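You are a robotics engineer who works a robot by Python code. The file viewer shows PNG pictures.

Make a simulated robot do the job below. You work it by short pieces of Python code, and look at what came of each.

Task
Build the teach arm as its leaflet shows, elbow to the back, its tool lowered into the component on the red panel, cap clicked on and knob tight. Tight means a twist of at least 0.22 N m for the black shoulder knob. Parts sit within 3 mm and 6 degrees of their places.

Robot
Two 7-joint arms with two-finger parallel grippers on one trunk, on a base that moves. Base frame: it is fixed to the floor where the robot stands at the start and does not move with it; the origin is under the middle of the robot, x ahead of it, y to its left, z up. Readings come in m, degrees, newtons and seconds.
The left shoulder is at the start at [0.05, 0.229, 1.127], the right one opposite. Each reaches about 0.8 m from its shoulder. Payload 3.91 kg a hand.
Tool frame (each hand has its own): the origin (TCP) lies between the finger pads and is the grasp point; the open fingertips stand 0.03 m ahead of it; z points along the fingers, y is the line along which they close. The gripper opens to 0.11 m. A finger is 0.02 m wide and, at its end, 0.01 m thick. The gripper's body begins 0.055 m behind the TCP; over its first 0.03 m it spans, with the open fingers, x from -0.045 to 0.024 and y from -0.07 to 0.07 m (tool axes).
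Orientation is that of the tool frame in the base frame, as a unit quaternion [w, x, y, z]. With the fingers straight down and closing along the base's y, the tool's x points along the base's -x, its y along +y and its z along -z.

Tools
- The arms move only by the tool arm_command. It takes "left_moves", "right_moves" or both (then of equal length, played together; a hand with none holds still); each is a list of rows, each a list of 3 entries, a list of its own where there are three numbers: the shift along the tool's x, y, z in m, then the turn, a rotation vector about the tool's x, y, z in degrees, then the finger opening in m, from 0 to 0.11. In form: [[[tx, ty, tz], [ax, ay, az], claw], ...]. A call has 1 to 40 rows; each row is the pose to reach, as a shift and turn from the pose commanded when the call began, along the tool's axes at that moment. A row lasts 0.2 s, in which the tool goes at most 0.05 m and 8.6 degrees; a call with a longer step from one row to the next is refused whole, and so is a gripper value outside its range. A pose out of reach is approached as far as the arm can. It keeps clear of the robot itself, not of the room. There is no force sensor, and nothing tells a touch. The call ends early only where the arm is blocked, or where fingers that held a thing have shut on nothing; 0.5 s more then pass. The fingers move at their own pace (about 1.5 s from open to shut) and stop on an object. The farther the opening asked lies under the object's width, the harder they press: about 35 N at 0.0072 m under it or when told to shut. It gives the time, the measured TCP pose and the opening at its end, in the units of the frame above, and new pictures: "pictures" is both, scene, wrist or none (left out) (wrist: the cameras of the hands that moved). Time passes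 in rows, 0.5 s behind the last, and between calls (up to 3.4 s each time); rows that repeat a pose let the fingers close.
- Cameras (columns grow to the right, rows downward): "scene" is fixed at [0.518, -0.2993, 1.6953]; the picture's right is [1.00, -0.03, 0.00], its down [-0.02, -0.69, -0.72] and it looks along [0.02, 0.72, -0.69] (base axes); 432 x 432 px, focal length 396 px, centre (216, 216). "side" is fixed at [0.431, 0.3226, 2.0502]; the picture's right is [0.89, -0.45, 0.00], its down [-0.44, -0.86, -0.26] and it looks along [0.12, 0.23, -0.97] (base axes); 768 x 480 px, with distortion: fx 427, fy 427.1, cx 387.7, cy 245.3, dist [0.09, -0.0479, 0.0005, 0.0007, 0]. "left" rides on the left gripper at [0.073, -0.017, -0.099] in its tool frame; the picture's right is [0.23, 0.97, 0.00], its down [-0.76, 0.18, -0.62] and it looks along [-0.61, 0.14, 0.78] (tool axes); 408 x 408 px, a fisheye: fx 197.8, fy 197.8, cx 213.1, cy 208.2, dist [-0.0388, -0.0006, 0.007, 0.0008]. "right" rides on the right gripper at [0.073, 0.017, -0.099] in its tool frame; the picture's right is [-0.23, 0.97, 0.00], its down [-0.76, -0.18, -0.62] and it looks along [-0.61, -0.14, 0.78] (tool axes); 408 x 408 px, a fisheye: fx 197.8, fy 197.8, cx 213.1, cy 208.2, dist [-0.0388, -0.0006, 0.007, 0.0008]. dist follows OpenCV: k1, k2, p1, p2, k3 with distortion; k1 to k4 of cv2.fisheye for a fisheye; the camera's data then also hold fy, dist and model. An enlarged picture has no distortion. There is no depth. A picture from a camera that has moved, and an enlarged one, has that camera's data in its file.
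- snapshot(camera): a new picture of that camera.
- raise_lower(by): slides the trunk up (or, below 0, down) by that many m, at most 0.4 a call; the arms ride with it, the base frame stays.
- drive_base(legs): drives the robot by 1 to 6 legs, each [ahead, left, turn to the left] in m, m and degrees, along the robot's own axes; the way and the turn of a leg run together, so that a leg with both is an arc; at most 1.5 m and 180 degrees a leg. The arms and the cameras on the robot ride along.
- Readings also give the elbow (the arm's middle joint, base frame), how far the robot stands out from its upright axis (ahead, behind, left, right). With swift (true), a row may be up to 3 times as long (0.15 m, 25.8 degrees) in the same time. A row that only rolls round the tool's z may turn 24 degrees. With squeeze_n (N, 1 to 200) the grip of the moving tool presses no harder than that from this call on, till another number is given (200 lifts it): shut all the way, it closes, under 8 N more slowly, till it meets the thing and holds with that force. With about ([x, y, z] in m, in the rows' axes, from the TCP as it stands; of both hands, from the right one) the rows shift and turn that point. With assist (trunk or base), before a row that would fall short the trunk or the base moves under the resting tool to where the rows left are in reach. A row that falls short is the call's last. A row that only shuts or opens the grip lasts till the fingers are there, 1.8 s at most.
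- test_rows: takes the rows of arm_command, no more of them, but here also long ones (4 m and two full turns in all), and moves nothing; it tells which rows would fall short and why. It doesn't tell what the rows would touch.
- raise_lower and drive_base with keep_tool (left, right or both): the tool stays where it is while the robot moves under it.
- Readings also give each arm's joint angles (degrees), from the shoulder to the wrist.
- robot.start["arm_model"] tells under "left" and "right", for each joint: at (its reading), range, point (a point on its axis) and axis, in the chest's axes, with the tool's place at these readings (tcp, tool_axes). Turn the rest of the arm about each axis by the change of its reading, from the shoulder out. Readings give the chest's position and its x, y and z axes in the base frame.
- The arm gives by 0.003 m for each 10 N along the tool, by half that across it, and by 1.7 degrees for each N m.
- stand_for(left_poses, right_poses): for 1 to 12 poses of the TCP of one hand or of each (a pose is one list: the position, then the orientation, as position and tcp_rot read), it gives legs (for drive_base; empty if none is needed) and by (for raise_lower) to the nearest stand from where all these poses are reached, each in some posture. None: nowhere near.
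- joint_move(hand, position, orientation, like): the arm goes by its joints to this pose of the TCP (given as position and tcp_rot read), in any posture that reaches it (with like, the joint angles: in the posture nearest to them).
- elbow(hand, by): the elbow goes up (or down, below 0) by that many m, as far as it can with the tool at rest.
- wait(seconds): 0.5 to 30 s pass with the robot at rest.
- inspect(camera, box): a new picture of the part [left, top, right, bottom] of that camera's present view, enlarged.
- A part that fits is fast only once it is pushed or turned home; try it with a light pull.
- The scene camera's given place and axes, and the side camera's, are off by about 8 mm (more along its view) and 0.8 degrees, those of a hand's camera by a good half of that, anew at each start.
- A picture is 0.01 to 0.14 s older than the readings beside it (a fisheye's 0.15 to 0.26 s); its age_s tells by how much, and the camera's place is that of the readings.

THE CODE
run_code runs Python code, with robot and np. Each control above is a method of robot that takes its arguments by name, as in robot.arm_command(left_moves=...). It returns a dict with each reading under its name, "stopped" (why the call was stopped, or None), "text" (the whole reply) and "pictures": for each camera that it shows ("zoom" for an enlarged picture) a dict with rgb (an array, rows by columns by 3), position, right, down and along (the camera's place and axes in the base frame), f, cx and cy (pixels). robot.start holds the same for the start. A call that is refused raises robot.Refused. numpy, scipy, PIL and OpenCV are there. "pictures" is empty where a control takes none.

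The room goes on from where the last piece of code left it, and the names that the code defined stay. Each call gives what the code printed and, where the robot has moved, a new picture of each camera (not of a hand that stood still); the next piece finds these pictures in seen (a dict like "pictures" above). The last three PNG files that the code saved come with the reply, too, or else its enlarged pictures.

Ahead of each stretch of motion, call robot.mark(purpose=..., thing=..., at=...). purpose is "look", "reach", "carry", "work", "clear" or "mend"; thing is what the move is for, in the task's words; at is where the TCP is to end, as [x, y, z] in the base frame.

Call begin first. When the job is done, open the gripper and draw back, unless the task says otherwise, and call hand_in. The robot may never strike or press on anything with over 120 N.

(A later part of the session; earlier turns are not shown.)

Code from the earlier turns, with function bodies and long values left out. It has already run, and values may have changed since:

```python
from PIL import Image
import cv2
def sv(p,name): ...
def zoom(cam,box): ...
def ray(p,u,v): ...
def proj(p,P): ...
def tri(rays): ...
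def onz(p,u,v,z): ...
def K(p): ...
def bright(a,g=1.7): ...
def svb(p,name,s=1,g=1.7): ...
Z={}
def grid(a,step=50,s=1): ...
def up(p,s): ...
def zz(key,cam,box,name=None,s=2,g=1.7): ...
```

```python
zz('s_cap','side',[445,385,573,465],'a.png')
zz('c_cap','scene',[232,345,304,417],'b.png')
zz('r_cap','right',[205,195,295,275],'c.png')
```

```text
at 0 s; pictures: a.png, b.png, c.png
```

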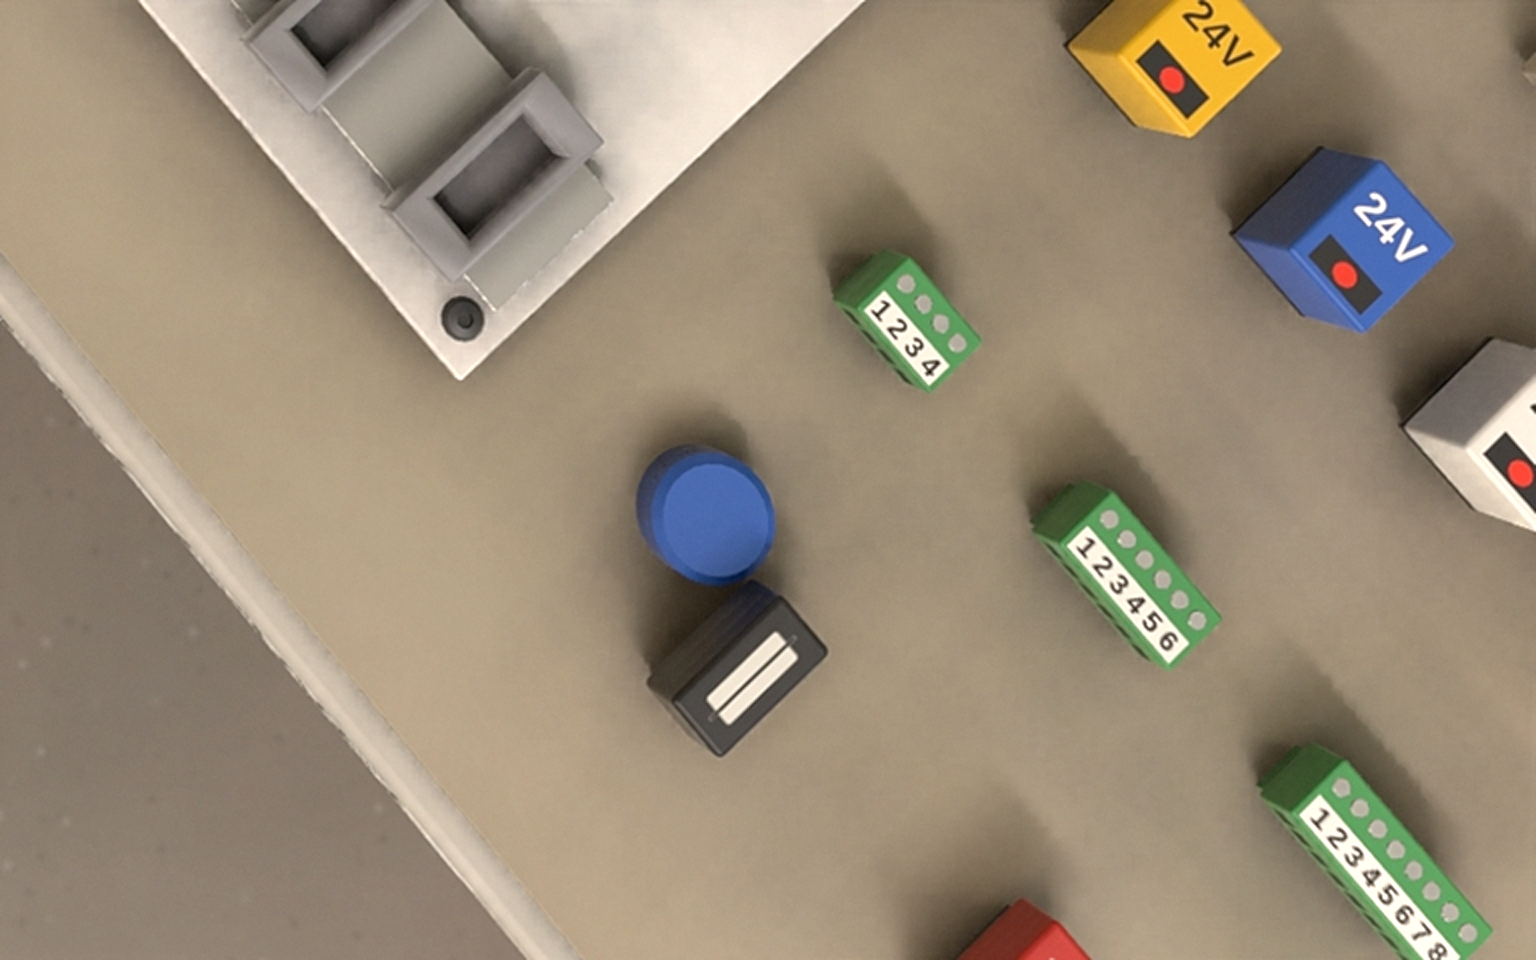

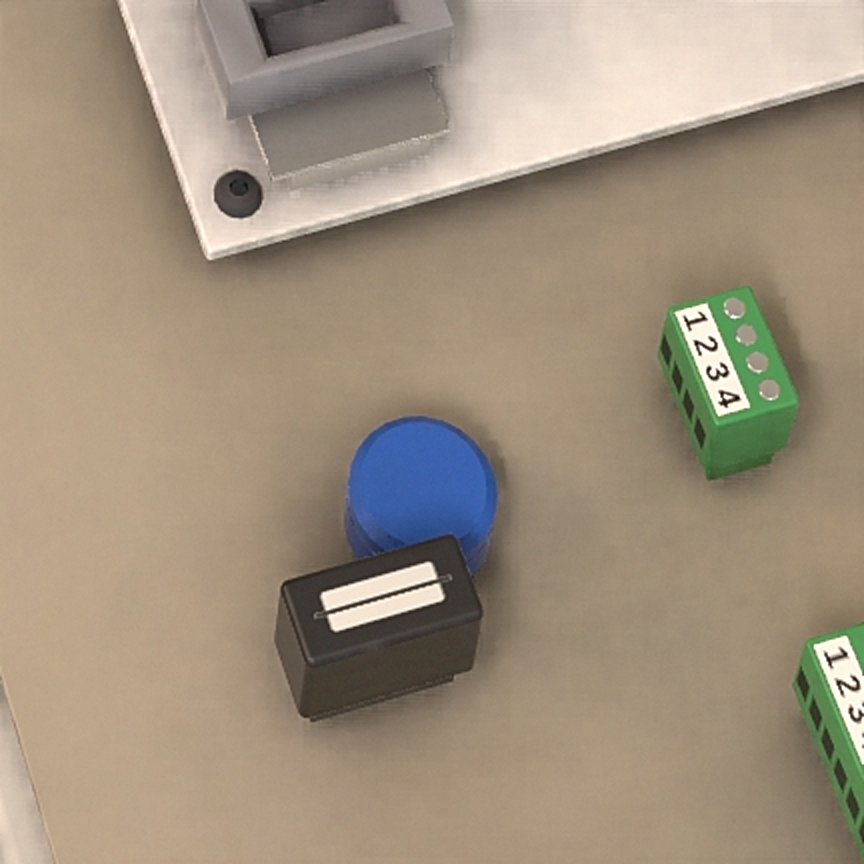

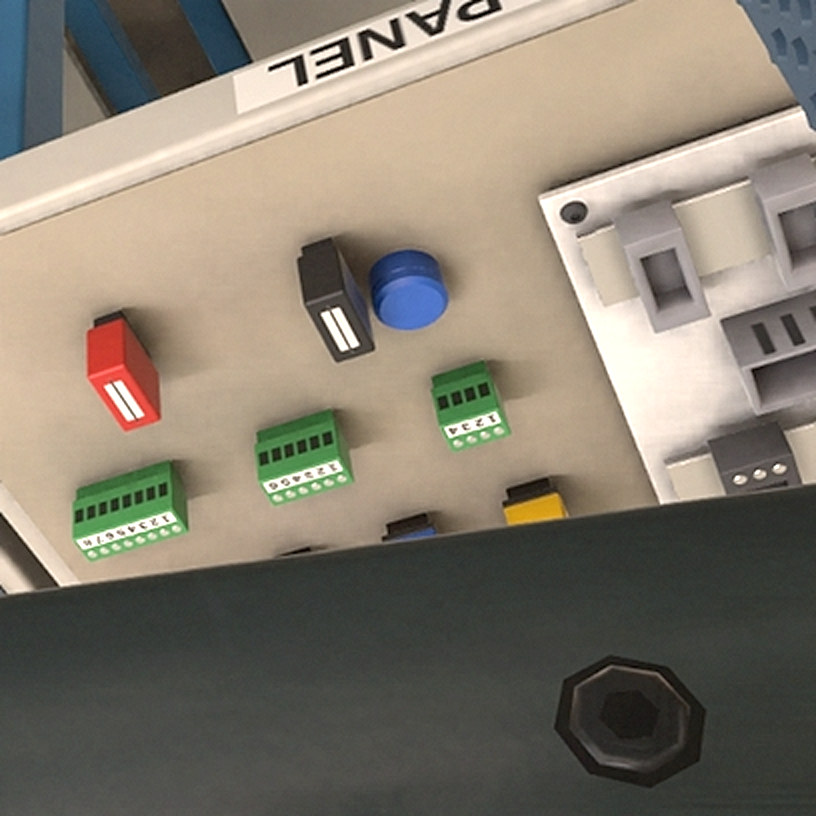

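```python
from scipy.spatial.transform import Rotation as Rot, Slerp
from scipy.optimize import least_squares
OBS=[]
def ob(key,**kw):
    for n,uv in kw.items(): OBS.append((key,n,np.array(uv,float)))
ob('s_plate',sFL=(361,320),sBL=(688,64.5),sBR=(1179,605),sFR=(847.5,885),cFL=(331,321),cBL=(691,38),cBR=(1211,609),cFR=(846,919),shtop=(671,215))
ob('c_plate',sFL=(110,268.5),sBL=(504,195.5),sBR=(776,683.5),sFR=(319,781),cFL=(83,265),cBL=(516,185),cBR=(807,701),cFR=(302,812),shtop=(391,76))
ob('l_plate',sFL=(442,389.5),sFR=(92,394),sBR=(92.5,545.5),cFL=(455,378),cFR=(81,383),cBR=(83,551),pinB=(226,439),pinS=(111,440),phB=(299.5,299.5),phS=(172,301),knob=(41.5,330.5),ulh=(576,348),comp=(697,367),fh1=(40.5,642),tooltop=(646,653),p1=(324,261),p2=(312,333),p3=(152.5,335),p4=(156,264))
ob('s_panel',pinB=(872,43),pinS=(1136,348),phB=(387.5,220),phS=(643,524.5),knob=(974.5,792),p1=(269,249),p2=(440,112),p3=(764,493),p4=(595,639),n1=(453,381),n2=(540,309),n3=(611,392),n4=(524,465),o1=(1091,944),o1c=(1036,944))
ob('c_panel',pinB=(730,156),pinS=(844,413),phB=(265,174.5),phS=(350.5,425.5),knob=(522.5,677.5),p1=(159,162),p2=(352,125),p3=(466,441),p4=(259,485),n1=(247,268),n2=(351,249),n3=(374,319),n4=(270,339),o1=(566,841),o1c=(519,828))
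ob('s_left',comp=(481,625),k1=(432,620),k2=(494,580),k3=(532,632),k4=(470,672),ulh=(619,821),ulp=(844,550),tooltop=(927,101),white=(200,243),g1=(67,125),h1=(946,291),h2=(1030,223),h1b=(949,389),k4b=(499,728))
ob('c_left',comp=(119.5,448),k1=(79,433),k2=(154,425),k3=(163,466),k4=(87,474),ulh=(161,640),ulp=(490.5,460),tooltop=(735,86),white=(51,187),g1=(231,101),h1=(687,325),h2=(811,305),h1b=(685,498),k4b=(97,601))
ob('s_fore',fh1=(590.5,550.5),atip=(808,371),a1=(675,460),a2=(697,485),o3=(673,769),leaf=(596,309))
ob('c_fore',fh1=(307.5,447.5),atip=(575,392),a1=(417,411),a2=(431,434),o3=(326,635),leaf=(401,348))
ob('s_cap',cap=(715,519),o2=(464,319),o2c=(460,380),f1=(828,652),f2=(720,756),t1=(905,283),t4=(957,343))
ob('c_cap',cap=(423,481),o2=(238,186),o2c=(210,256),f1=(482,612),f2=(310,664),t1=(734,307),t4=(769,389))
ob('r_cap',cap=(412,304),o2=(574,213),o2c=(539,197),f1=(337,361),f2=(309,306),t1=(498,431),t4=(457,442))
ob('c_cap',f3=(282,581),f4=(453,533)); ob('s_cap',f3=(672,701),f4=(781,596))
CAMS=['scene','side','left','right']
CC={c:np.zeros(6) for c in CAMS}
def corr(p,c=None):
    if c is None: c=CC[p['cam']]
    R=np.stack([p['right'],p['down'],p['along']],1)
    U,_,Vt=np.linalg.svd(R);R=U@Vt
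    q=dict(p);q['position']=np.array(p['position'])+R@c[:3]
    R=R@Rot.from_rotvec(c[3:]).as_matrix()
    if 'dw' in p:
        q['position']=q['position']+p['dw'][:3]; R=Rot.from_rotvec(p['dw'][3:]).as_matrix()@R
    q['right'],q['down'],q['along']=R.T
    return q
PT={}
LEVEL=[['sFL','sBL','sBR','sFR'],['cFL','cBL','cBR','cFR'],['p1','p2','p3','p4','phB','phS'],['o1','o2'],['o1c','o2c'],['k1','k2','k3','k4','comp'],['h1b','k4b']]
KNOWN={}
def BA(verbose=True):
    names=sorted({n for _,n,_ in OBS if sum(1 for o in OBS if o[1]==n)>1 or n in KNOWN})
    P0=[KNOWN[n][0] if n in KNOWN else tri([ray(corr(Z[k]),*uv) for k,m,uv in OBS if m==n])[0] for n in names]
    idx={n:i for i,n in enumerate(names)}
    keys=sorted({k for k,_,_ in OBS})
    by={k:([idx[n] for kk,n,uv in OBS if kk==k and n in idx],np.array([uv for kk,n,uv in OBS if kk==k and n in idx])) for k in keys}
    def res(x,sep=False):
        cc={c:x[6*i:6*i+6] for i,c in enumerate(CAMS)};P=x[24:].reshape(-1,3);r=[];d={}
        for k in keys:
            e=proj(corr(Z[k],cc[Z[k]['cam']]),P[by[k][0]])-by[k][1]; d[k]=e
            r.append(e.ravel()/Z[k].get('sig',1.2))
        if sep: return d
        for c in CAMS:
            s=1 if c in('scene','side') else .55
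            r.append(cc[c]/(s*np.array([.005,.005,.009,.008,.008,.008])))
        for L in LEVEL:
            z=P[[idx[n] for n in L],2]; r.append((z-z.mean())/0.0003)
        for n,(p,s) in KNOWN.items(): r.append((P[idx[n]]-p)/s)
        return np.concatenate(r)
    x0=np.concatenate([CC[c] for c in CAMS]+P0)
    s=least_squares(res,x0,x_scale=1e-3,loss='soft_l1',f_scale=2)
    for i,c in enumerate(CAMS): CC[c]=s.x[6*i:6*i+6]; print(c,CC[c][:3]*1000,np.degrees(CC[c][3:]))
    for n in names: PT[n]=s.x[24:].reshape(-1,3)[idx[n]]
    for k,e in res(s.x,True).items():
        j=np.argmax(np.linalg.norm(e,axis=1)); print(k,'rms %.2f'%np.sqrt((e**2).mean()),names[by[k][0][j]],e[j])
    if verbose:
        for n in names: print(n,PT[n])
BA()
```

```text
scene [-1.2421 -5.5489 -8.731 ] [ 0.1093 -0.2731  1.1126]
side [-2.6785 -8.4647  2.5018] [-0.0665  0.0961  0.1159]
left [-2.9453 -2.6078  1.472 ] [0.1584 0.2845 0.7601]
right [0.5459 0.7814 2.1779] [ 0.0055  0.3183 -0.0802]
c_cap rms 0.60 f2 [ 0.3193 -1.5148]
c_fore rms 0.34 leaf [-0.7965  0.199 ]
c_left rms 44.59 g1 [-235.7853    0.3459]
c_panel rms 0.64 n4 [ 1.4164 -0.179 ]
c_plate rms 0.36 cFR [ 0.2577 -0.9113]
l_plate rms 1.09 tooltop [1.8452 3.2164]
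r_cap rms 1.45 f2 [-3.3786 -2.3636]
s_cap rms 0.49 t1 [0.9094 0.6522]
s_fore rms 0.33 leaf [ 0.711  -0.3518]
s_left rms 1.19 h1 [-4.5235  1.4424]
s_panel rms 0.53 p4 [-1.3547  0.2838]
s_plate rms 0.32 sBR [ 0.5366 -0.3411]
a1 [0.8904 0.4904 0.8778]
a2 [0.8918 0.4827 0.8777]
atip [0.9303 0.4951 0.8775]
cBL [0.6762 0.7933 0.8586]
cBR [0.7446 0.5007 0.8587]
cFL [0.5007 0.752  0.8586]
cFR [0.5692 0.4594 0.8585]
cap [0.6234 0.0536 0.8657]
comp [0.4379 0.8936 0.8998]
f1 [0.6285 0.0245 0.8813]
f2 [0.5985 0.0175 0.8812]
f3 [0.5951 0.0311 0.8814]
f4 [0.6255 0.0381 0.8811]
fh1 [0.8613 0.4803 0.8772]
g1 [0.3851 1.1476 0.886 ]
h1 [0.6315 0.9255 0.9195]
h1b [0.6294 0.9261 0.849 ]
h2 [0.6712 0.9361 0.9188]
k1 [0.4239 0.903  0.8998]
k2 [0.4489 0.9068 0.8997]
k3 [0.4524 0.883  0.8996]
k4 [0.4274 0.8793 0.8997]
k4b [0.4273 0.8789 0.8489]
knob [0.5267 0.42   0.8691]
leaf [0.9027 0.5356 0.8537]
n1 [0.462  0.5595 0.869 ]
n2 [0.488  0.5658 0.8682]
n3 [0.4938 0.5406 0.8679]
n4 [0.468  0.5343 0.8686]
o1 [0.5349 0.3779 0.8613]
o1c [0.5242 0.384  0.8582]
o2 [0.5967 0.1113 0.8617]
o2c [0.5904 0.1002 0.8579]
o3 [0.8536 0.4263 0.8705]
p1 [0.4376 0.6092 0.8606]
p2 [0.4883 0.6209 0.8606]
p3 [0.5156 0.5043 0.8607]
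p4 [0.4649 0.4918 0.8607]
phB [0.4657 0.6028 0.8607]
phS [0.4871 0.5107 0.8608]
pinB [0.5855 0.5857 0.8769]
pinS [0.6068 0.4931 0.877 ]
sBL [0.6698 0.7829 0.8614]
sBR [0.7344 0.507  0.8614]
sFL [0.5111 0.746  0.8613]
sFR [0.5754 0.4701 0.8614]
shtop [0.6135 0.6868 0.9913]
t1 [0.6814 0.0776 0.877 ]
t4 [0.685  0.0626 0.8768]
tooltop [0.6449 0.9524 0.9924]
ulh [0.451  0.8154 0.8784]
ulp [0.5596 0.8543 0.9168]
white [0.4084 1.0801 0.8886]
at 0 s; pictures: none, as the robot has not moved
```

```python
OBS[:]=[o for o in OBS if o[1] not in('g1','h1') and not(o[0]=='r_cap' and o[1] in('f1','f2'))]
BA(False)
zz('c_lh','scene',[105,80,195,170],'a.png',g=2.2)
P=robot.start['pictures']
a=np.hstack([bright(cv2.resize(P['left']['rgb'],None,fx=2,fy=2,interpolation=cv2.INTER_CUBIC),2),bright(cv2.resize(P['right']['rgb'],None,fx=2,fy=2,interpolation=cv2.INTER_CUBIC),2)])
Image.fromarray(a).save('b.png')
svb(P['scene'],'c.png',2,2.2)
```

```text
scene [ -2.2069  -4.5031 -12.0457] [ 0.1488 -0.2444  1.0828]
side [-1.2938 -5.4517 -1.7908] [ 0.111  -0.0044  0.1188]
left [-2.7124 -2.8749 -0.0482] [0.1754 0.3289 0.757 ]
right [1.6855 0.8275 4.6424] [ 0.0428  0.1621 -0.1896]
c_cap rms 0.39 o2c [-0.5479 -0.9137]
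c_fore rms 0.34 leaf [-0.7638  0.1901]
c_left rms 0.50 k4b [ 0.9577 -0.6749]
c_panel rms 0.65 n4 [ 1.3522 -0.1716]
c_plate rms 0.38 cFR [ 0.2922 -0.8274]
l_plate rms 1.09 tooltop [1.8603 3.1479]
r_cap rms 0.82 t1 [ 0.4771 -1.5593]
s_cap rms 0.39 t1 [0.9075 0.472 ]
s_fore rms 0.33 leaf [ 0.6824 -0.3378]
s_left rms 0.41 k4b [-0.6934  0.8999]
s_panel rms 0.53 p4 [-1.3321  0.2349]
s_plate rms 0.31 cBL [-0.466   0.4015]
at 0 s; pictures: a.png, b.png, c.png
```

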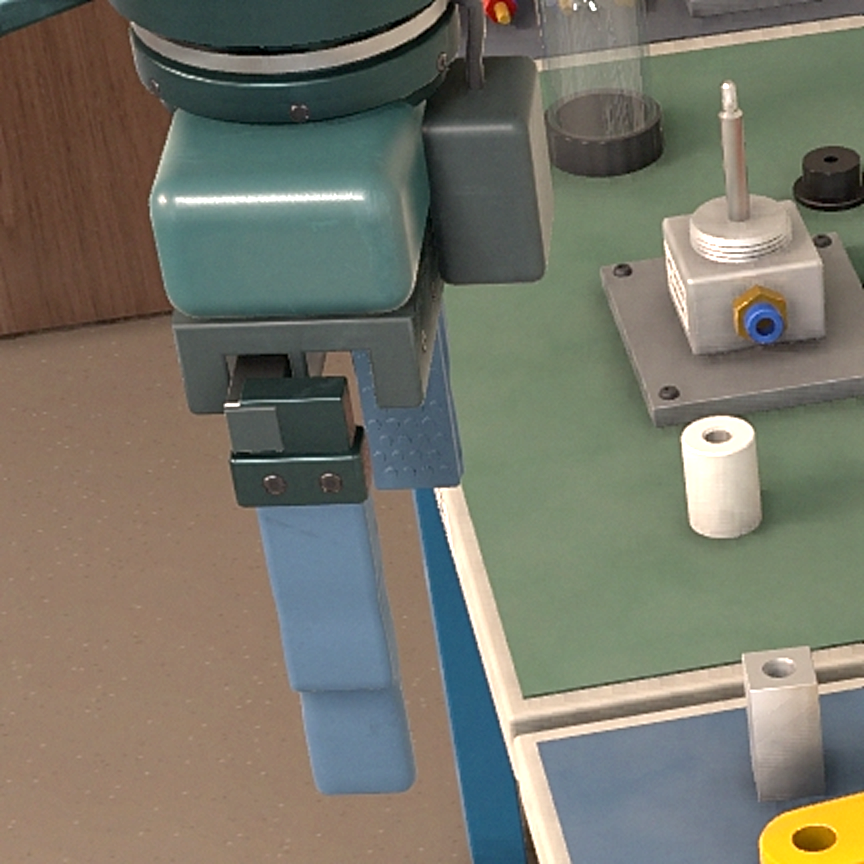

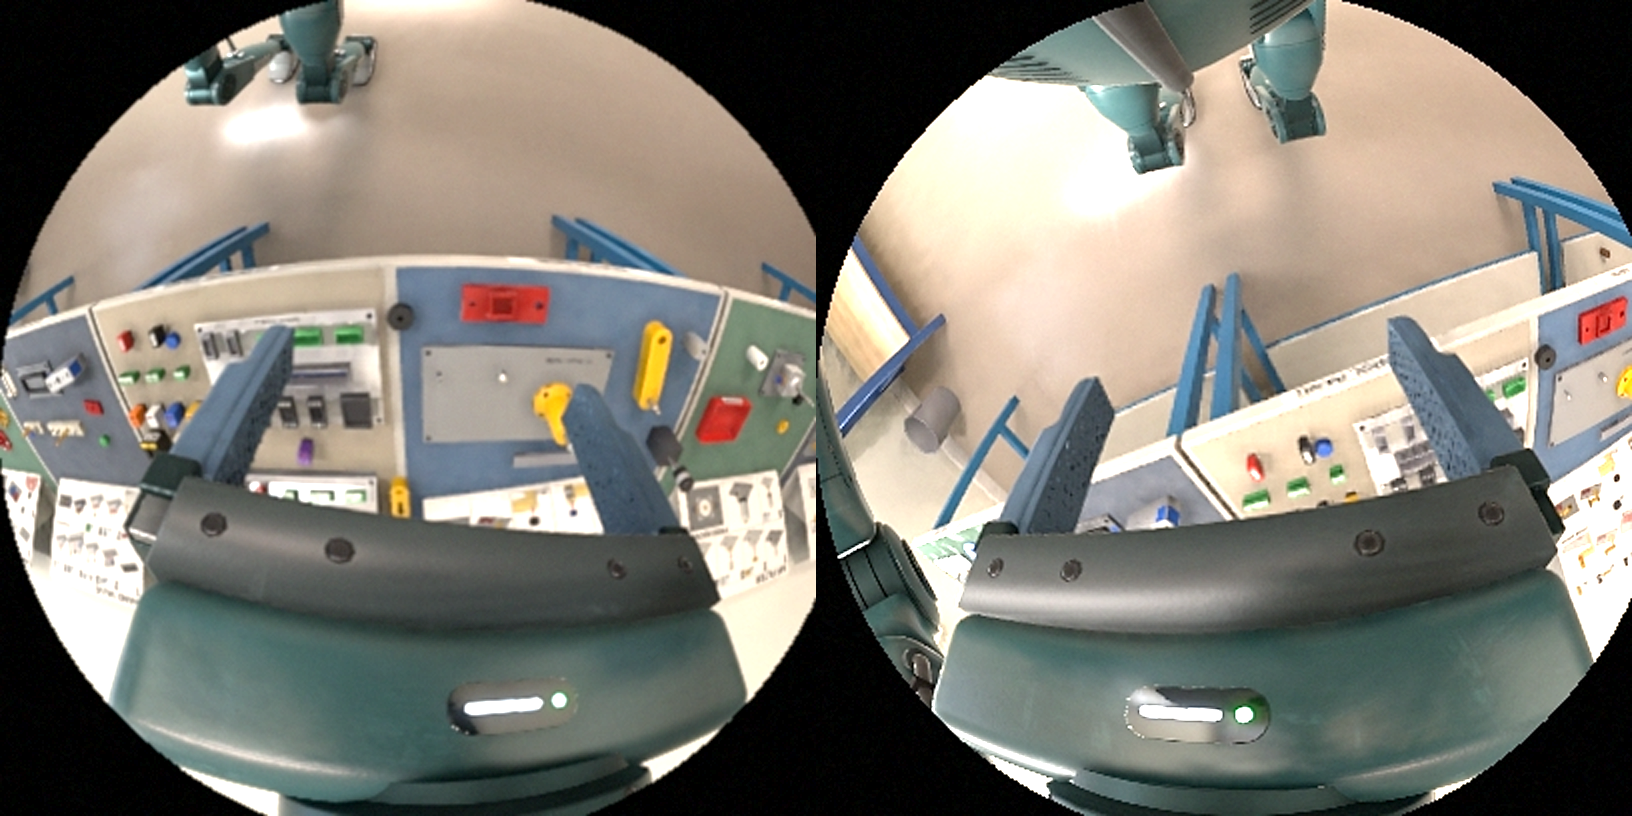

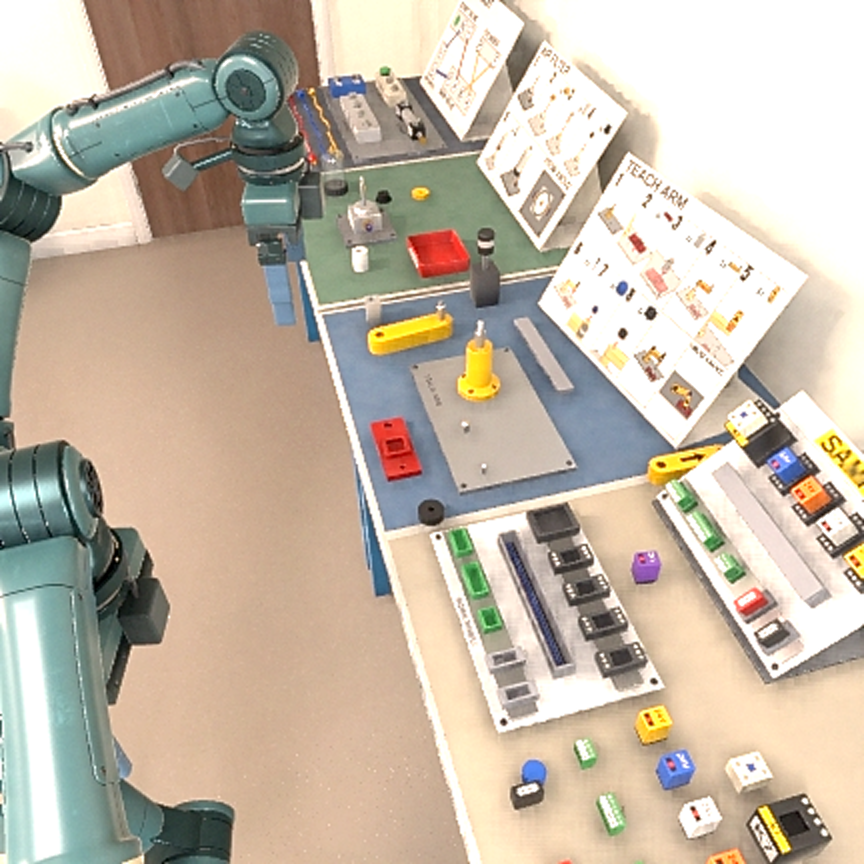

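```python
for n in PT: print(n,PT[n],end='; ')
print()
bdir=PT['cBL']-PT['cFL']+PT['cBR']-PT['cFR']; print(np.degrees(np.arctan2(bdir[1],bdir[0])),np.linalg.norm(bdir)/2)
ldir=PT['cFL']-PT['cFR']+PT['cBL']-PT['cBR']; print(np.degrees(np.arctan2(ldir[1],ldir[0])),np.linalg.norm(ldir)/2)
TH=13.17
def Rz(d): return Rot.from_euler('z',d,degrees=True).as_matrix()
def bl(p): return Rz(-TH)@np.asarray(p)
def xy(p): return Rz(TH)@np.asarray(p)
pr=corr(dict(P['right'],cam='right')); pl=corr(dict(P['left'],cam='left')); pc=corr(dict(P['scene'],cam='scene'))
print('wheelR',tri([ray(pr,170,84),ray(pl,104,51)]),'wheelL',tri([ray(pr,244,68),ray(pl,160,50)]))
print('wheelL scene',tri([ray(pr,253,60),ray(pc,112,402)]))
print('leg L',bl(onz(pr,340,93,0)),bl(onz(pl,278,108,0)),'leg R',bl(onz(pr,208,137,0)))
for z in (0.15,0.2,0.25,0.3): print('shelf',z,bl(onz(pr,360,126,z)),bl(onz(pr,225,175,z)))
print('edge',bl(onz(corr(Z['s_panel']),0,150,0.847)),bl(onz(corr(Z['s_panel']),680,955,0.847)))
zz('r_body','right',[80,0,270,100],'a.png',g=2.2)
zz('s_samp','side',[480,120,660,300],'b.png')
zz('c_samp','scene',[310,125,432,270],'c.png')
```

```text
a1 [0.8915 0.4912 0.8767]; a2 [0.893  0.4835 0.8765]; atip [0.9317 0.4959 0.8764]; cBL [0.6766 0.7959 0.8571]; cBR [0.7453 0.5016 0.8572]; cFL [0.5002 0.7542 0.8571]; cFR [0.5691 0.4601 0.857 ]; cap [0.6234 0.0527 0.8639]; comp [0.437  0.8969 0.8981]; f1 [0.6286 0.0234 0.8795]; f2 [0.5985 0.0163 0.8788]; f3 [0.5951 0.0301 0.8796]; f4 [0.6255 0.0371 0.8793]; fh1 [0.8624 0.4811 0.876 ]; g1 [0.3851 1.1476 0.886 ]; h1 [0.6315 0.9255 0.9195]; h1b [0.6296 0.93   0.847 ]; h2 [0.6716 0.9397 0.9174]; k1 [0.4229 0.9064 0.8981]; k2 [0.4481 0.9103 0.898 ]; k3 [0.4516 0.8863 0.8979]; k4 [0.4265 0.8825 0.898 ]; k4b [0.4264 0.8823 0.8469]; knob [0.5263 0.4204 0.8677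]; leaf [0.904  0.5367 0.8524]; n1 [0.4614 0.5605 0.8676]; n2 [0.4875 0.5669 0.8668]; n3 [0.4933 0.5416 0.8665]; n4 [0.4674 0.5353 0.8671]; o1 [0.5346 0.3781 0.8598]; o1c [0.5239 0.3843 0.8567]; o2 [0.5967 0.1105 0.8601]; o2c [0.5904 0.0994 0.8563]; o3 [0.8546 0.4268 0.8692]; p1 [0.4369 0.6106 0.8591]; p2 [0.4878 0.6223 0.8591]; p3 [0.5151 0.5051 0.8592]; p4 [0.4643 0.4926 0.8593]; phB [0.465  0.6041 0.8592]; phS [0.4866 0.5115 0.8593]; pinB [0.5854 0.587  0.8756]; pinS [0.6068 0.4939 0.8757]; sBL [0.6702 0.7855 0.8599]; sBR [0.735  0.508  0.8599]; sFL [0.5107 0.7482 0.8599]; sFR [0.5752 0.4708 0.8599]; shtop [0.6135 0.6882 0.9907]; t1 [0.6817 0.0768 0.8752]; t4 [0.6853 0.0617 0.875 ]; tooltop [0.6451 0.9559 0.9915]; ulh [0.4502 0.8181 0.8767]; ulp [0.5594 0.8572 0.9154]; white [0.4072 1.0853 0.8863]; 
13.290551915026892 0.1811436059517176
103.15607062284231 0.3021379199078441
wheelR (array([ 0.197 , -0.158 ,  0.4057]), [0.00017887993229119336, 0.00017887993229109578]) wheelL (array([0.2001, 0.1519, 0.4478]), [0.0009158366769566318, 0.0009158366769565598])
wheelL scene (array([0.171 , 0.2121, 0.3957]), [0.008087810479780163, 0.00808781047978025])
leg L [0.5876 0.7901 0.    ] [0.5799 0.7891 0.    ] leg R [ 0.5685 -0.2363  0.    ]
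shelf 0.15 [0.8131 0.8194 0.15  ] [ 0.8065 -0.2298  0.15  ]
shelf 0.2 [0.7866 0.7817 0.2   ] [ 0.7802 -0.2208  0.2   ]
shelf 0.25 [0.76   0.7439 0.25  ] [ 0.7539 -0.2118  0.25  ]
shelf 0.3 [0.7334 0.7062 0.3   ] [ 0.7276 -0.2027  0.3   ]
edge [0.5307 0.5587 0.847 ] [0.5337 0.3062 0.847 ]
at 0 s; pictures: a.png, b.png, c.png
```

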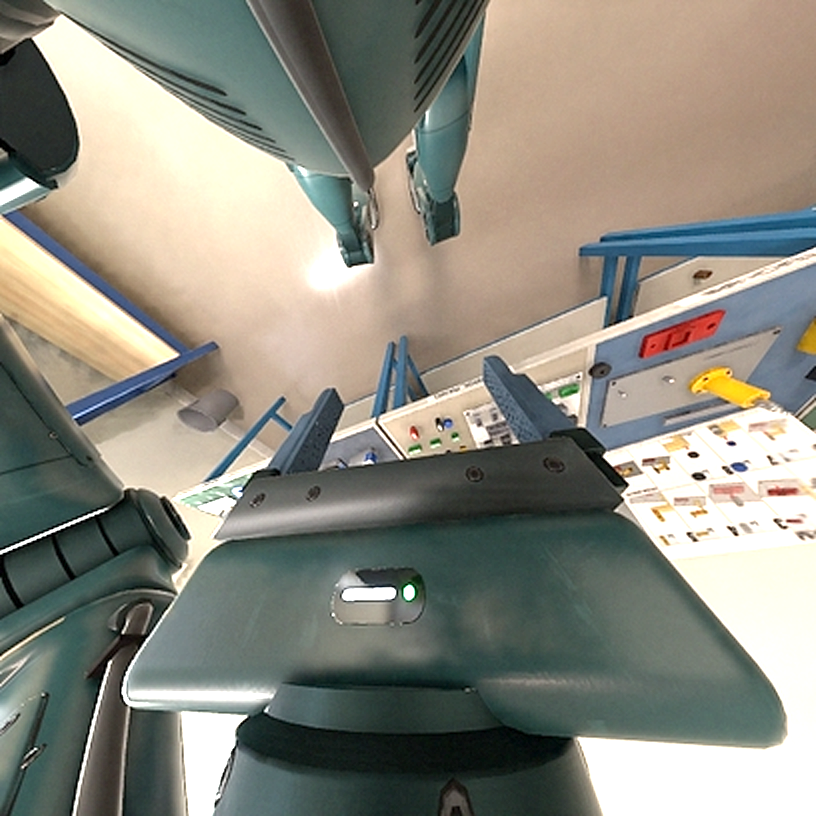

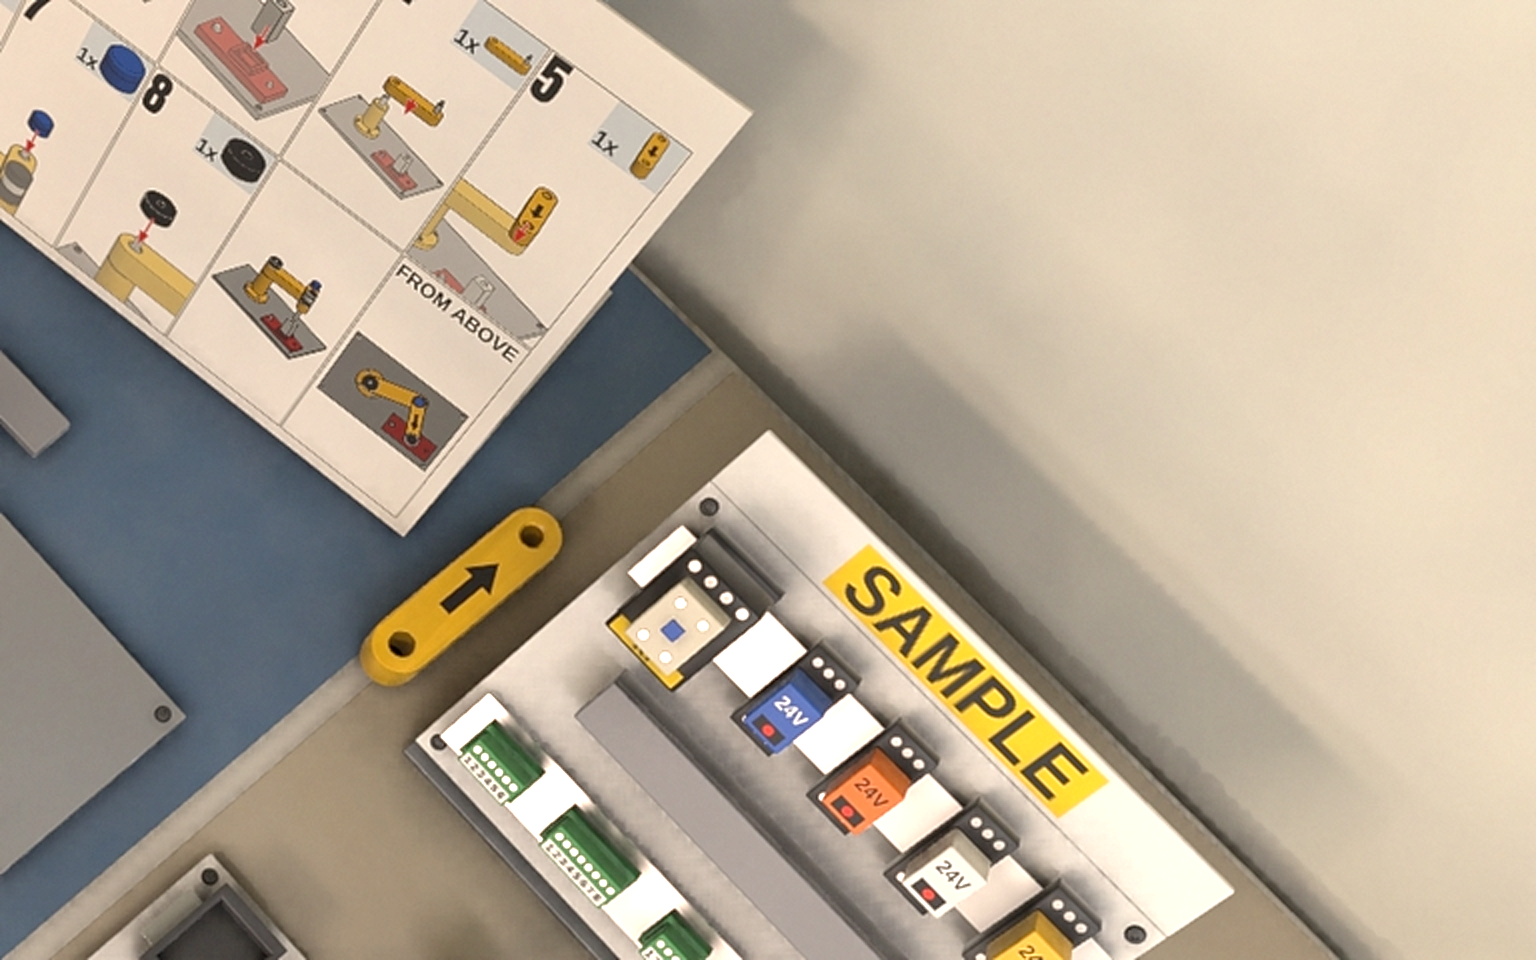

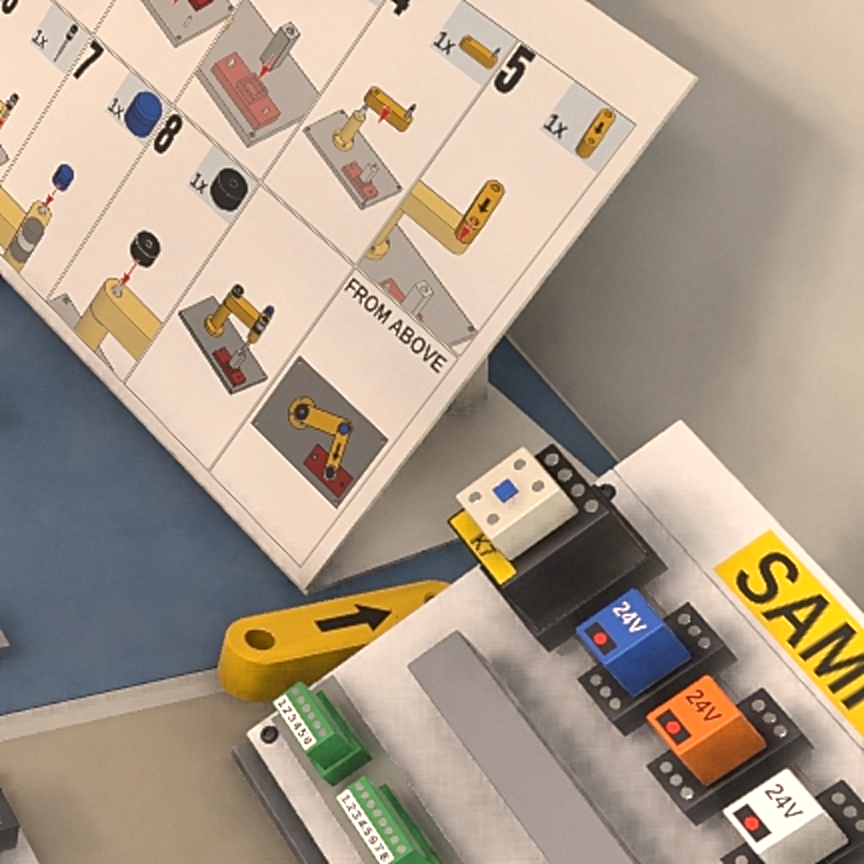

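```python
def T2(*a):
    return tri([ray(corr(Z[a[i]]),*a[i+1]) for i in range(0,len(a),2)])
for nm,a,b in [('K7',(447,520),(607,622)),('aux',(455,495),(626,631)),('sTop',(681,420),(770,431)),('sBot',(246,733),(415,740)),('green',(299,681),(476,737)),('leafTop',(697,77),(753,112)),('leafBot',(305,585),(403,535)),('duct',(409,664),(575,713)),('duct2',(457,630),(616,681))]:
    p,e=T2('c_samp',a,'s_samp',b);print(nm,bl(p),np.round(e[0],4))
fh2=onz(corr(Z['s_fore']),884,308.5,PT['fh1'][2]);PT['fh2']=fh2
print('fore',bl(PT['fh1']),bl(fh2),np.linalg.norm(fh2-PT['fh1']))
for z in (1.1,1.0,0.9,0.85,0.8,0.7): print(z,onz(pr,184,48,z))
for n in ['shtop','pinB','pinS','phB','phS','comp','ulh','ulp','tooltop','cap','knob']: print(n,bl(PT[n]))
AM=robot.start['arm_model']
def fk(hand,q,full=False):
    m=AM[hand];R=np.eye(3);t=np.zeros(3);pts=[];axs=[]
    for i in range(7):
        a=np.array(m['axis'][i]);a=a/np.linalg.norm(a);p=np.array(m['point'][i])
        pts.append(R@p+t);axs.append(R@a)
        th=np.radians(q[i]-m['at'][i]);Kx=np.array([[0,-a[2],a[1]],[a[2],0,-a[0]],[-a[1],a[0],0]])
        Ri=np.eye(3)+np.sin(th)*Kx+(1-np.cos(th))*Kx@Kx
        t=t+R@(p-Ri@p);R=R@Ri
    tcp=R@np.array(m['tcp'])+t;Rt=R@np.array(m['tool_axes']).T
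    return (tcp,Rt,np.array(pts),np.array(axs)) if full else (tcp,Rt)
def ik(hand,p,R,q0,it=60,marg=3):
    q=np.array(q0,float);rg=np.array(AM[hand]['range']);lo=rg[:,0]+marg;hi=rg[:,1]-marg;mid=rg.mean(1);half=(rg[:,1]-rg[:,0])/2
    for k in range(it):
        t,Rt,pts,axs=fk(hand,q,True)
        e=np.concatenate([p-t,0.3*Rot.from_matrix(R@Rt.T).as_rotvec()])
        J=np.vstack([np.cross(axs,t-pts).T,0.3*axs.T])
        W=np.ones(7)
        for _ in range(3):
            Jw=J*W;Jp=Jw.T@np.linalg.inv(Jw@Jw.T+1e-4*np.eye(6));dq=Jp@e
            if k<it-15: dq+=(np.diag(W)-Jp@Jw)@(-0.05*((q-mid)/half)**5)
            dq=np.degrees(dq);dq*=min(1,12/max(1e-9,np.abs(dq).max()))
            bad=((q+dq<lo)&(dq<0)&(q<=lo+1e-6))|((q+dq>hi)&(dq>0)&(q>=hi-1e-6))
            if not bad.any():break
            W[bad]=0
        q=np.clip(q+dq,lo,hi)
    return q,np.linalg.norm(e)
R0=np.diag([-1.,1,-1])
def ori(yaw,tilt=0): # tilt>0: fingers lean forward (away from camera side)
    return Rz(yaw)@Rot.from_euler('y',-tilt,degrees=True).as_matrix()@R0
def quat(R):
    x,y,z,w=Rot.from_matrix(R).as_quat();return [float(w),float(x),float(y),float(z)]
def qR(q): return Rot.from_quat([q[1],q[2],q[3],q[0]]).as_matrix()
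print(ori(0,20))
for h in('left','right'):
    for e in (2,10,20,30,40):
        q=list(AM[h]['at']);q[3]=e;_,_,pts,_=fk(h,q,True);print(h,e,np.linalg.norm(pts[5]-pts[1]))
```

```text
K7 [0.9828 0.2115 1.0012] 0.0005
aux [0.9752 0.2029 1.0254] 0.0005
sTop [1.1049 0.2287 1.0148] 0.0004
sBot [0.9233 0.2298 0.8612] 0.0
green [0.9289 0.2104 0.9157] 0.0003
leafTop [1.1517 0.3394 1.1161] 0.0001
leafBot [1.001  0.3171 0.8559] 0.0003
duct [0.966  0.1877 0.9392] 0.0001
duct2 [0.9853 0.1868 0.9564] 0.0006
fore [0.9493 0.2719 0.876 ] [1.0456 0.2701 0.876 ] 0.09630817909288798
1.1 [0.1847 0.0066 1.1   ]
1.0 [ 0.1655 -0.003   1.    ]
0.9 [ 0.1463 -0.0125  0.9   ]
0.85 [ 0.1367 -0.0172  0.85  ]
0.8 [ 0.127 -0.022  0.8  ]
0.7 [ 0.1078 -0.0315  0.7   ]
shtop [0.7541 0.5303 0.9907]
pinB [0.7037 0.4381 0.8756]
pinS [0.7033 0.3426 0.8757]
phB [0.5904 0.4823 0.8592]
phS [0.5903 0.3872 0.8593]
comp [0.6299 0.7738 0.8981]
ulh [0.6248 0.694  0.8767]
ulp [0.74   0.7072 0.9154]
tooltop [0.846  0.7837 0.9915]
cap [ 0.619  -0.0907  0.8639]
knob [0.6082 0.2894 0.8677]
[[-0.9397  0.      0.342 ]
 [ 0.      1.      0.    ]
 [-0.342   0.     -0.9397]]
left 2 0.6106717919688254
left 10 0.6112268280542755
left 20 0.607735230913048
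left 30 0.5996196725699575
left 40 0.5869419699067884
right 2 0.6106548217423959
right 10 0.6112088744106579
right 20 0.6077161657704894
right 30 0.5995996345313065
right 40 0.5869211047186441
at 0 s; pictures: none, as the robot has not moved
```

```python
S=robot.start
Rl=qR(S['left_tcp_rot']);tl=np.array(S['left_position'])
def toolray(p,uv,t,R):
    o,d=ray(p,*uv);return R.T@(o-t),R.T@d
for uv in [(73,285),(358,302),(92,238),(345,266),(55,360),(373,348)]:
    o,d=toolray(pl,uv,tl,Rl);print(uv,o+d*(0.024-o[0])/d[0])
LP={'panel':((0.590,0.43,0.88),-90,0),'panelP':((0.7035,0.385,0.9),-90,0),'comp':((0.63,0.774,0.905),-4,0),'comp2':((0.63,0.774,0.905),-94,0),'compP':((0.7035,0.383,0.95),0,0),'link':((0.67,0.70,0.885),6.5,0),'linkP':((0.77,0.485,1.05),-71,0),
'fore':((0.98,0.271,0.884),-1,20),'foreP':((0.762,0.408,1.06),-157,20),'tool':((0.846,0.784,0.99),0,0),'toolU':((0.846,0.784,1.12),0,0),'toolP':((0.7035,0.383,1.15),-40,0),'knob':((0.608,0.289,0.88),60,0),'knobP':((0.754,0.53,1.02),0,0)}
RP={'cap':((0.619,-0.09,0.88),-90,0),'capP':((0.79,0.42,1.06),-70,0)}
def evalstand(b,l,h,zc,verbose=True):
    out=[]
    for hand,D in(('left',LP),('right',RP)):
        q=AM[hand]['at']
        for n,(p,y,t) in D.items():
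            pc_=Rz(-h)@(np.array(p)-[b,l,zc]);q,e=ik(hand,pc_,ori(y-h,t),q)
            pts=fk(hand,q,True)[2];d=np.linalg.norm(pts[5]-pts[1])
            if verbose: print(hand,n,np.round(q),'err %.4f d %.3f'%(e,d),'elbow',Rz(h)@pts[3]+[b,l,zc])
evalstand(0.31,0.39,-20,1.22)
def pose(p,y,t): return [float(v) for v in xy(p)]+quat(ori(y+TH,t))
print(robot.stand_for(left_poses=[pose(*LP[k]) for k in LP if k not in('comp2','compP')],right_poses=[pose(*RP[k]) for k in RP])['text'])
```

```text
(73, 285) [ 0.024  -0.0488 -0.0782]
(358, 302) [ 0.024   0.052  -0.0781]
(92, 238) [ 0.024  -0.0496 -0.0596]
(345, 266) [ 0.024   0.0535 -0.0587]
(55, 360) [ 0.024  -0.0472 -0.1011]
(373, 348) [ 0.024   0.0518 -0.1   ]
left panel [-63. 144.  30. 141.  69. -42.  32.] err 0.0640 d 0.242 elbow [0.7172 0.6708 1.3211]
left panelP [-63. 144.  37. 124.  89. -44.   8.] err 0.0607 d 0.322 elbow [0.717 0.669 1.323]
left comp [ -4. 124. -61. 129.  82. -20.  42.] err 0.0000 d 0.297 elbow [0.5463 0.8315 1.378 ]
left comp2 [-18. 129. -55. 129.  80. -10. -42.] err 0.0000 d 0.297 elbow [0.5857 0.7991 1.3913]
left compP [  57.   38.  -69.  118.   67. -102.   93.] err 0.0000 d 0.347 elbow [0.7013 0.6791 1.0877]
left link [ 31. 102. -72. 129.  70. -53.  62.] err 0.0000 d 0.298 elbow [0.5229 0.8831 1.2627]
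left linkP [  75.   58.  -68.  117.   87. -102.    6.] err 0.0000 d 0.351 elbow [0.6859 0.7675 1.1807]
left fore [ 70.   3. -74.  34.  51. -68.  53.] err 0.0000 d 0.596 elbow [0.7098 0.485  1.1173]
left foreP [ 82.  47. -76. 102. 106. -96. -81.] err 0.0000 d 0.417 elbow [0.7189 0.7123 1.1937]
left tool [ 72.  90. -79.  91.  90. -83.  21.] err 0.0000 d 0.457 elbow [0.561  0.8722 1.2173]
left toolU [  84.   88.  -68.   89.   89. -107.   21.] err 0.0000 d 0.464 elbow [0.5702 0.8679 1.2246]
left toolP [105.  40. -84. 116. 107. -99.  58.] err 0.0000 d 0.358 elbow [0.725  0.6782 1.2868]
left knob [  49.   17.  -78.  111.   52. -101.  166.] err 0.0000 d 0.377 elbow [0.6758 0.5782 1.0236]
left knobP [ 71.  69. -70. 123.  85. -95.  73.] err 0.0000 d 0.324 elbow [0.6491 0.8106 1.1839]
right cap [  64.   61.  -82.   94. -104.   76.  -76.] err 0.0000 d 0.447 elbow [ 0.333  -0.1397  1.1486]
right capP [ 96. -20. -93.  53. -82.  88. -56.] err 0.0164 d 0.565 elbow [0.5871 0.1782 1.2507]
legs: [[0.3, 0.3, 0.0], [0.0, 0.0, 15.0]]
by: 0.1
at 0 s; pictures: scene, side
```

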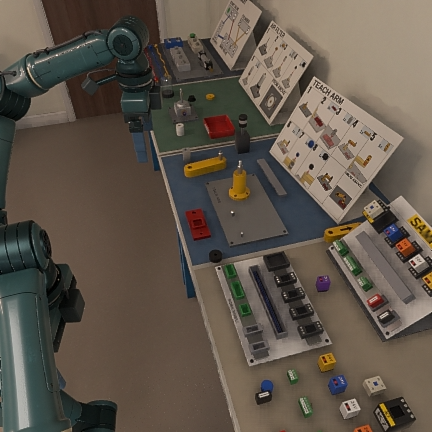

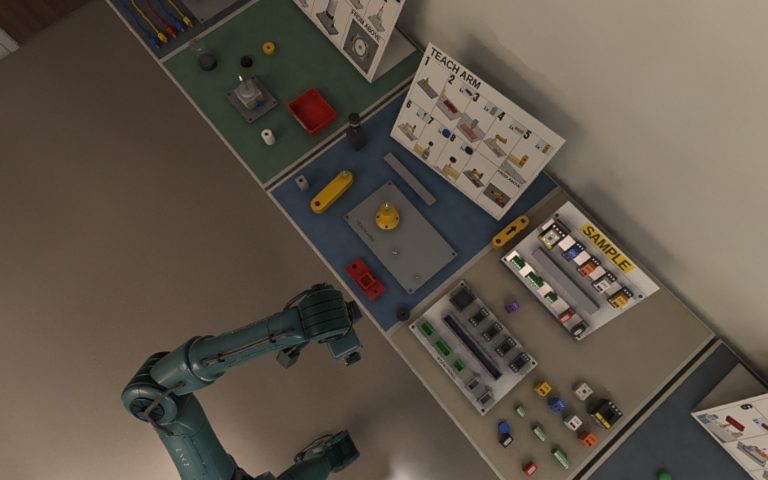

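```python
LP={'panel':((0.590,0.43,0.88),-90,0),'panelP':((0.7035,0.385,0.9),-90,0),'comp':((0.63,0.774,0.905),-4,0),'comp2':((0.63,0.774,0.905),-94,0),'compP':((0.7035,0.383,0.95),0,0),'link':((0.67,0.70,0.885),6.5,0),'linkP':((0.77,0.485,1.05),-71,0),
'tool':((0.846,0.784,0.99),-40,0),'toolU':((0.846,0.784,1.12),-40,0),'toolP':((0.7035,0.383,1.15),-40,0),'knob':((0.608,0.289,0.88),60,0),'knobP':((0.754,0.53,1.02),0,0)}
RP={'park':((0.60,0.0,1.0),-45,0),'fore':((0.985,0.271,0.884),-1,15),'foreP':((0.762,0.408,1.06),-157,15),'cap':((0.619,-0.09,0.88),-90,0),'capP':((0.79,0.42,1.06),-70,0)}
def evalstand(b,l,h,zc,verbose=True):
    for hand,D,q in(('left',LP,[57,38,-69,118,67,-102,0]),('right',RP,AM['right']['at'])):
        for n,(p,y,t) in D.items():
            pc_=Rz(-h)@(np.array(p)-[b,l,zc]);q,e=ik(hand,pc_,ori(y-h,t),q)
            pts=fk(hand,q,True)[2];d=np.linalg.norm(pts[5]-pts[1])
            if verbose: print(hand,n,np.round(q),'err %.4f d %.3f'%(e,d),'elbow',Rz(h)@pts[3]+[b,l,zc])
evalstand(0.32,0.40,0,1.21)
print(Rz(-6.7)@xy([0.32,0.40,0]))
```

```text
left panel [ 61.  22. -93. 123.  60. -92.  10.] err 0.0000 d 0.328 elbow [0.6274 0.7283 1.0672]
left panelP [ 72.  13. -92.  98.  72. -86.  -4.] err 0.0000 d 0.430 elbow [0.6616 0.6816 1.1166]
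left comp [ 60.  88. -84. 125.  75. -71.  35.] err 0.0000 d 0.319 elbow [0.399  0.938  1.1958]
left comp2 [ 57.  88. -81. 125.  75. -71. -55.] err 0.0000 d 0.319 elbow [0.3988 0.938  1.1954]
left compP [ 74.  13. -85. 101.  75. -94.  86.] err 0.0000 d 0.420 elbow [0.6646 0.6808 1.1259]
left link [ 62.  71. -86. 121.  71. -76.  58.] err 0.0000 d 0.337 elbow [0.4765 0.9157 1.1552]
left linkP [ 93.  29. -88.  99.  93. -93.  -1.] err 0.0000 d 0.426 elbow [0.651  0.7607 1.2248]
left tool [ 86.  56. -90.  77.  89. -87. -19.] err 0.0000 d 0.501 elbow [0.5598 0.8746 1.1975]
left toolU [ 103.   54.  -92.   74.   95. -101.  -20.] err 0.0000 d 0.510 elbow [0.563  0.8685 1.2536]
left toolP [111.  13. -90.  97. 111. -92.  44.] err 0.0000 d 0.434 elbow [0.6557 0.6793 1.3211]
left knob [  81.   -7. -108.   96.   79.  -74.  166.] err 0.0000 d 0.438 elbow [0.6701 0.5708 1.1546]
left knobP [ 98.  37. -99. 107.  94. -84.  69.] err 0.0000 d 0.397 elbow [0.627  0.8008 1.2409]
right park [  61.  101.  -68.  131.  -91.   81. -104.] err 0.0000 d 0.287 elbow [ 0.3364 -0.1366  1.2374]
right fore [  74.    8.  -85.   36. -110.   66. -148.] err 0.0000 d 0.592 elbow [0.6688 0.1477 1.1281]
right foreP [ 95.   7. -91.  75. -75. 102.  47.] err 0.0000 d 0.508 elbow [0.6792 0.1553 1.2355]
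right cap [ 70.  96. -98. 109. -98.  62. -75.] err 0.0000 d 0.387 elbow [ 0.3582 -0.1394  1.2113]
right capP [ 97.   9. -92.  81. -83.  90. -38.] err 0.0000 d 0.490 elbow [0.6772 0.1413 1.2453]
[0.2729 0.4335 0.    ]
at 0 s; pictures: none, as the robot has not moved
```

```python
tgt=xy([0.32+0.379,0.40+0.419,1.33])
robot.mark(purpose='reach',thing='red panel (stand at the teach arm bench)',at=[float(v) for v in tgt])
r=robot.raise_lower(by=0.07);print(r['text'])
r=robot.drive_base(legs=[[0.272,0.434,13.0]]);print(r['text']);S=r
```

```text
clock: 1.4
left_position: [0.3794, 0.4193, 1.3308]
left_tcp_rot: [0.001, 0.0, 1.0, 0.0]
left_gripper_width: 0.1101
left_joint angles: [-9.4, 132.6, 28.5, 77.7, 130.4, -109.9, 9.7]
left_elbow: [0.101, 0.451, 1.4047]
right_position: [0.2882, 0.0049, 1.2445]
right_tcp_rot: [0.0, 0.001, 1.0, 0.0]
right_gripper_width: 0.1101
right_joint angles: [107.7, 8.6, -60.7, 103.1, -63.3, 115.1, -74.7]
right_elbow: [0.3431, -0.2553, 1.299]
trunk travel left (down, up): [-0.417, 0.086]
robot x, y, heading: [0.001, 0.0012, 0.2]
stands out: [0.425, 0.295, 0.521, 0.319]
chest position: [0.0012, 0.0004, 1.1954]
chest axes: [[1.0, 0.0, -0.0003], [0.0, 1.0, -0.0001], [0.0003, 0.0001, 1.0]]
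clock: 6.1
left_position: [0.4917, 0.9487, 1.3323]
left_tcp_rot: [0.001, -0.116, 0.993, 0.0]
left_gripper_width: 0.1101
left_joint angles: [-9.4, 132.7, 28.5, 77.6, 130.4, -110.0, 9.7]
left_elbow: [0.2164, 0.9152, 1.404]
right_position: [0.4983, 0.5252, 1.2458]
right_tcp_rot: [0.0, -0.116, 0.993, 0.0]
right_gripper_width: 0.1101
right_joint angles: [107.7, 8.5, -60.6, 103.0, -63.2, 115.2, -74.7]
right_elbow: [0.6114, 0.2811, 1.2976]
trunk travel left (down, up): [-0.416, 0.087]
robot x, y, heading: [0.2193, 0.4545, 13.3]
stands out: [0.424, 0.295, 0.52, 0.318]
chest position: [0.2201, 0.4541, 1.1967]
chest axes: [[0.973, 0.231, -0.0001], [-0.231, 0.973, -0.0001], [0.0001, 0.0001, 1.0]]
at 6 s; pictures: scene, right, left, side
```

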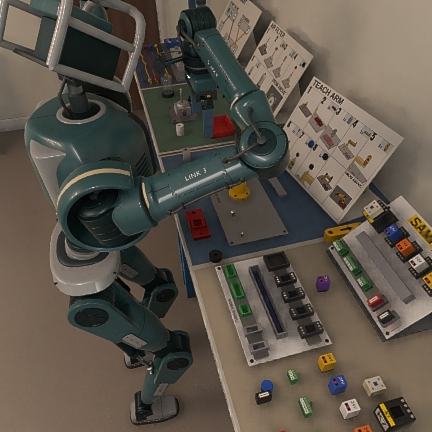

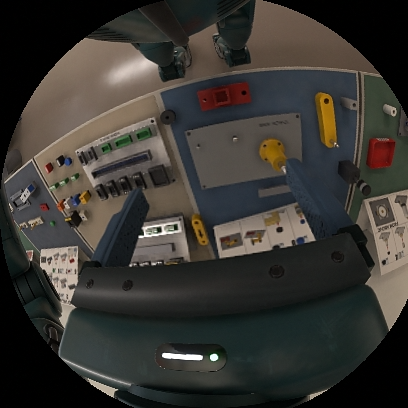

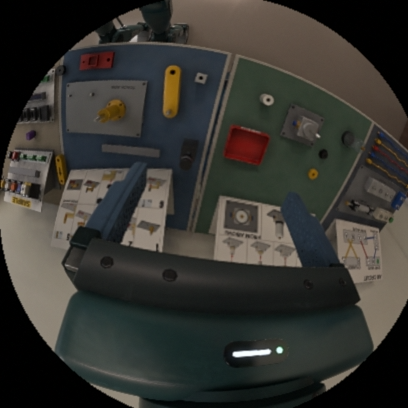

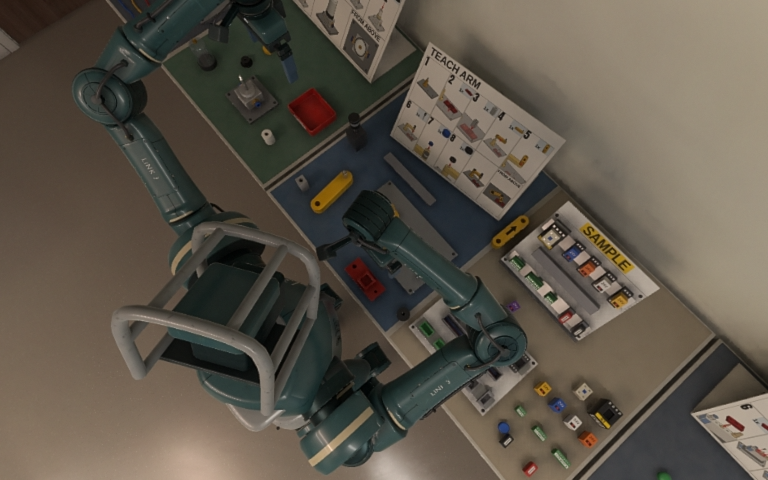

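```python
zz('r1','right',[165,70,305,210],'a.png')
zz('l1','left',[100,50,220,170],'b.png')
zz('l1b','left',[45,40,155,150],'c.png')
```

```text
at 6 s; pictures: a.png, b.png, c.png
```

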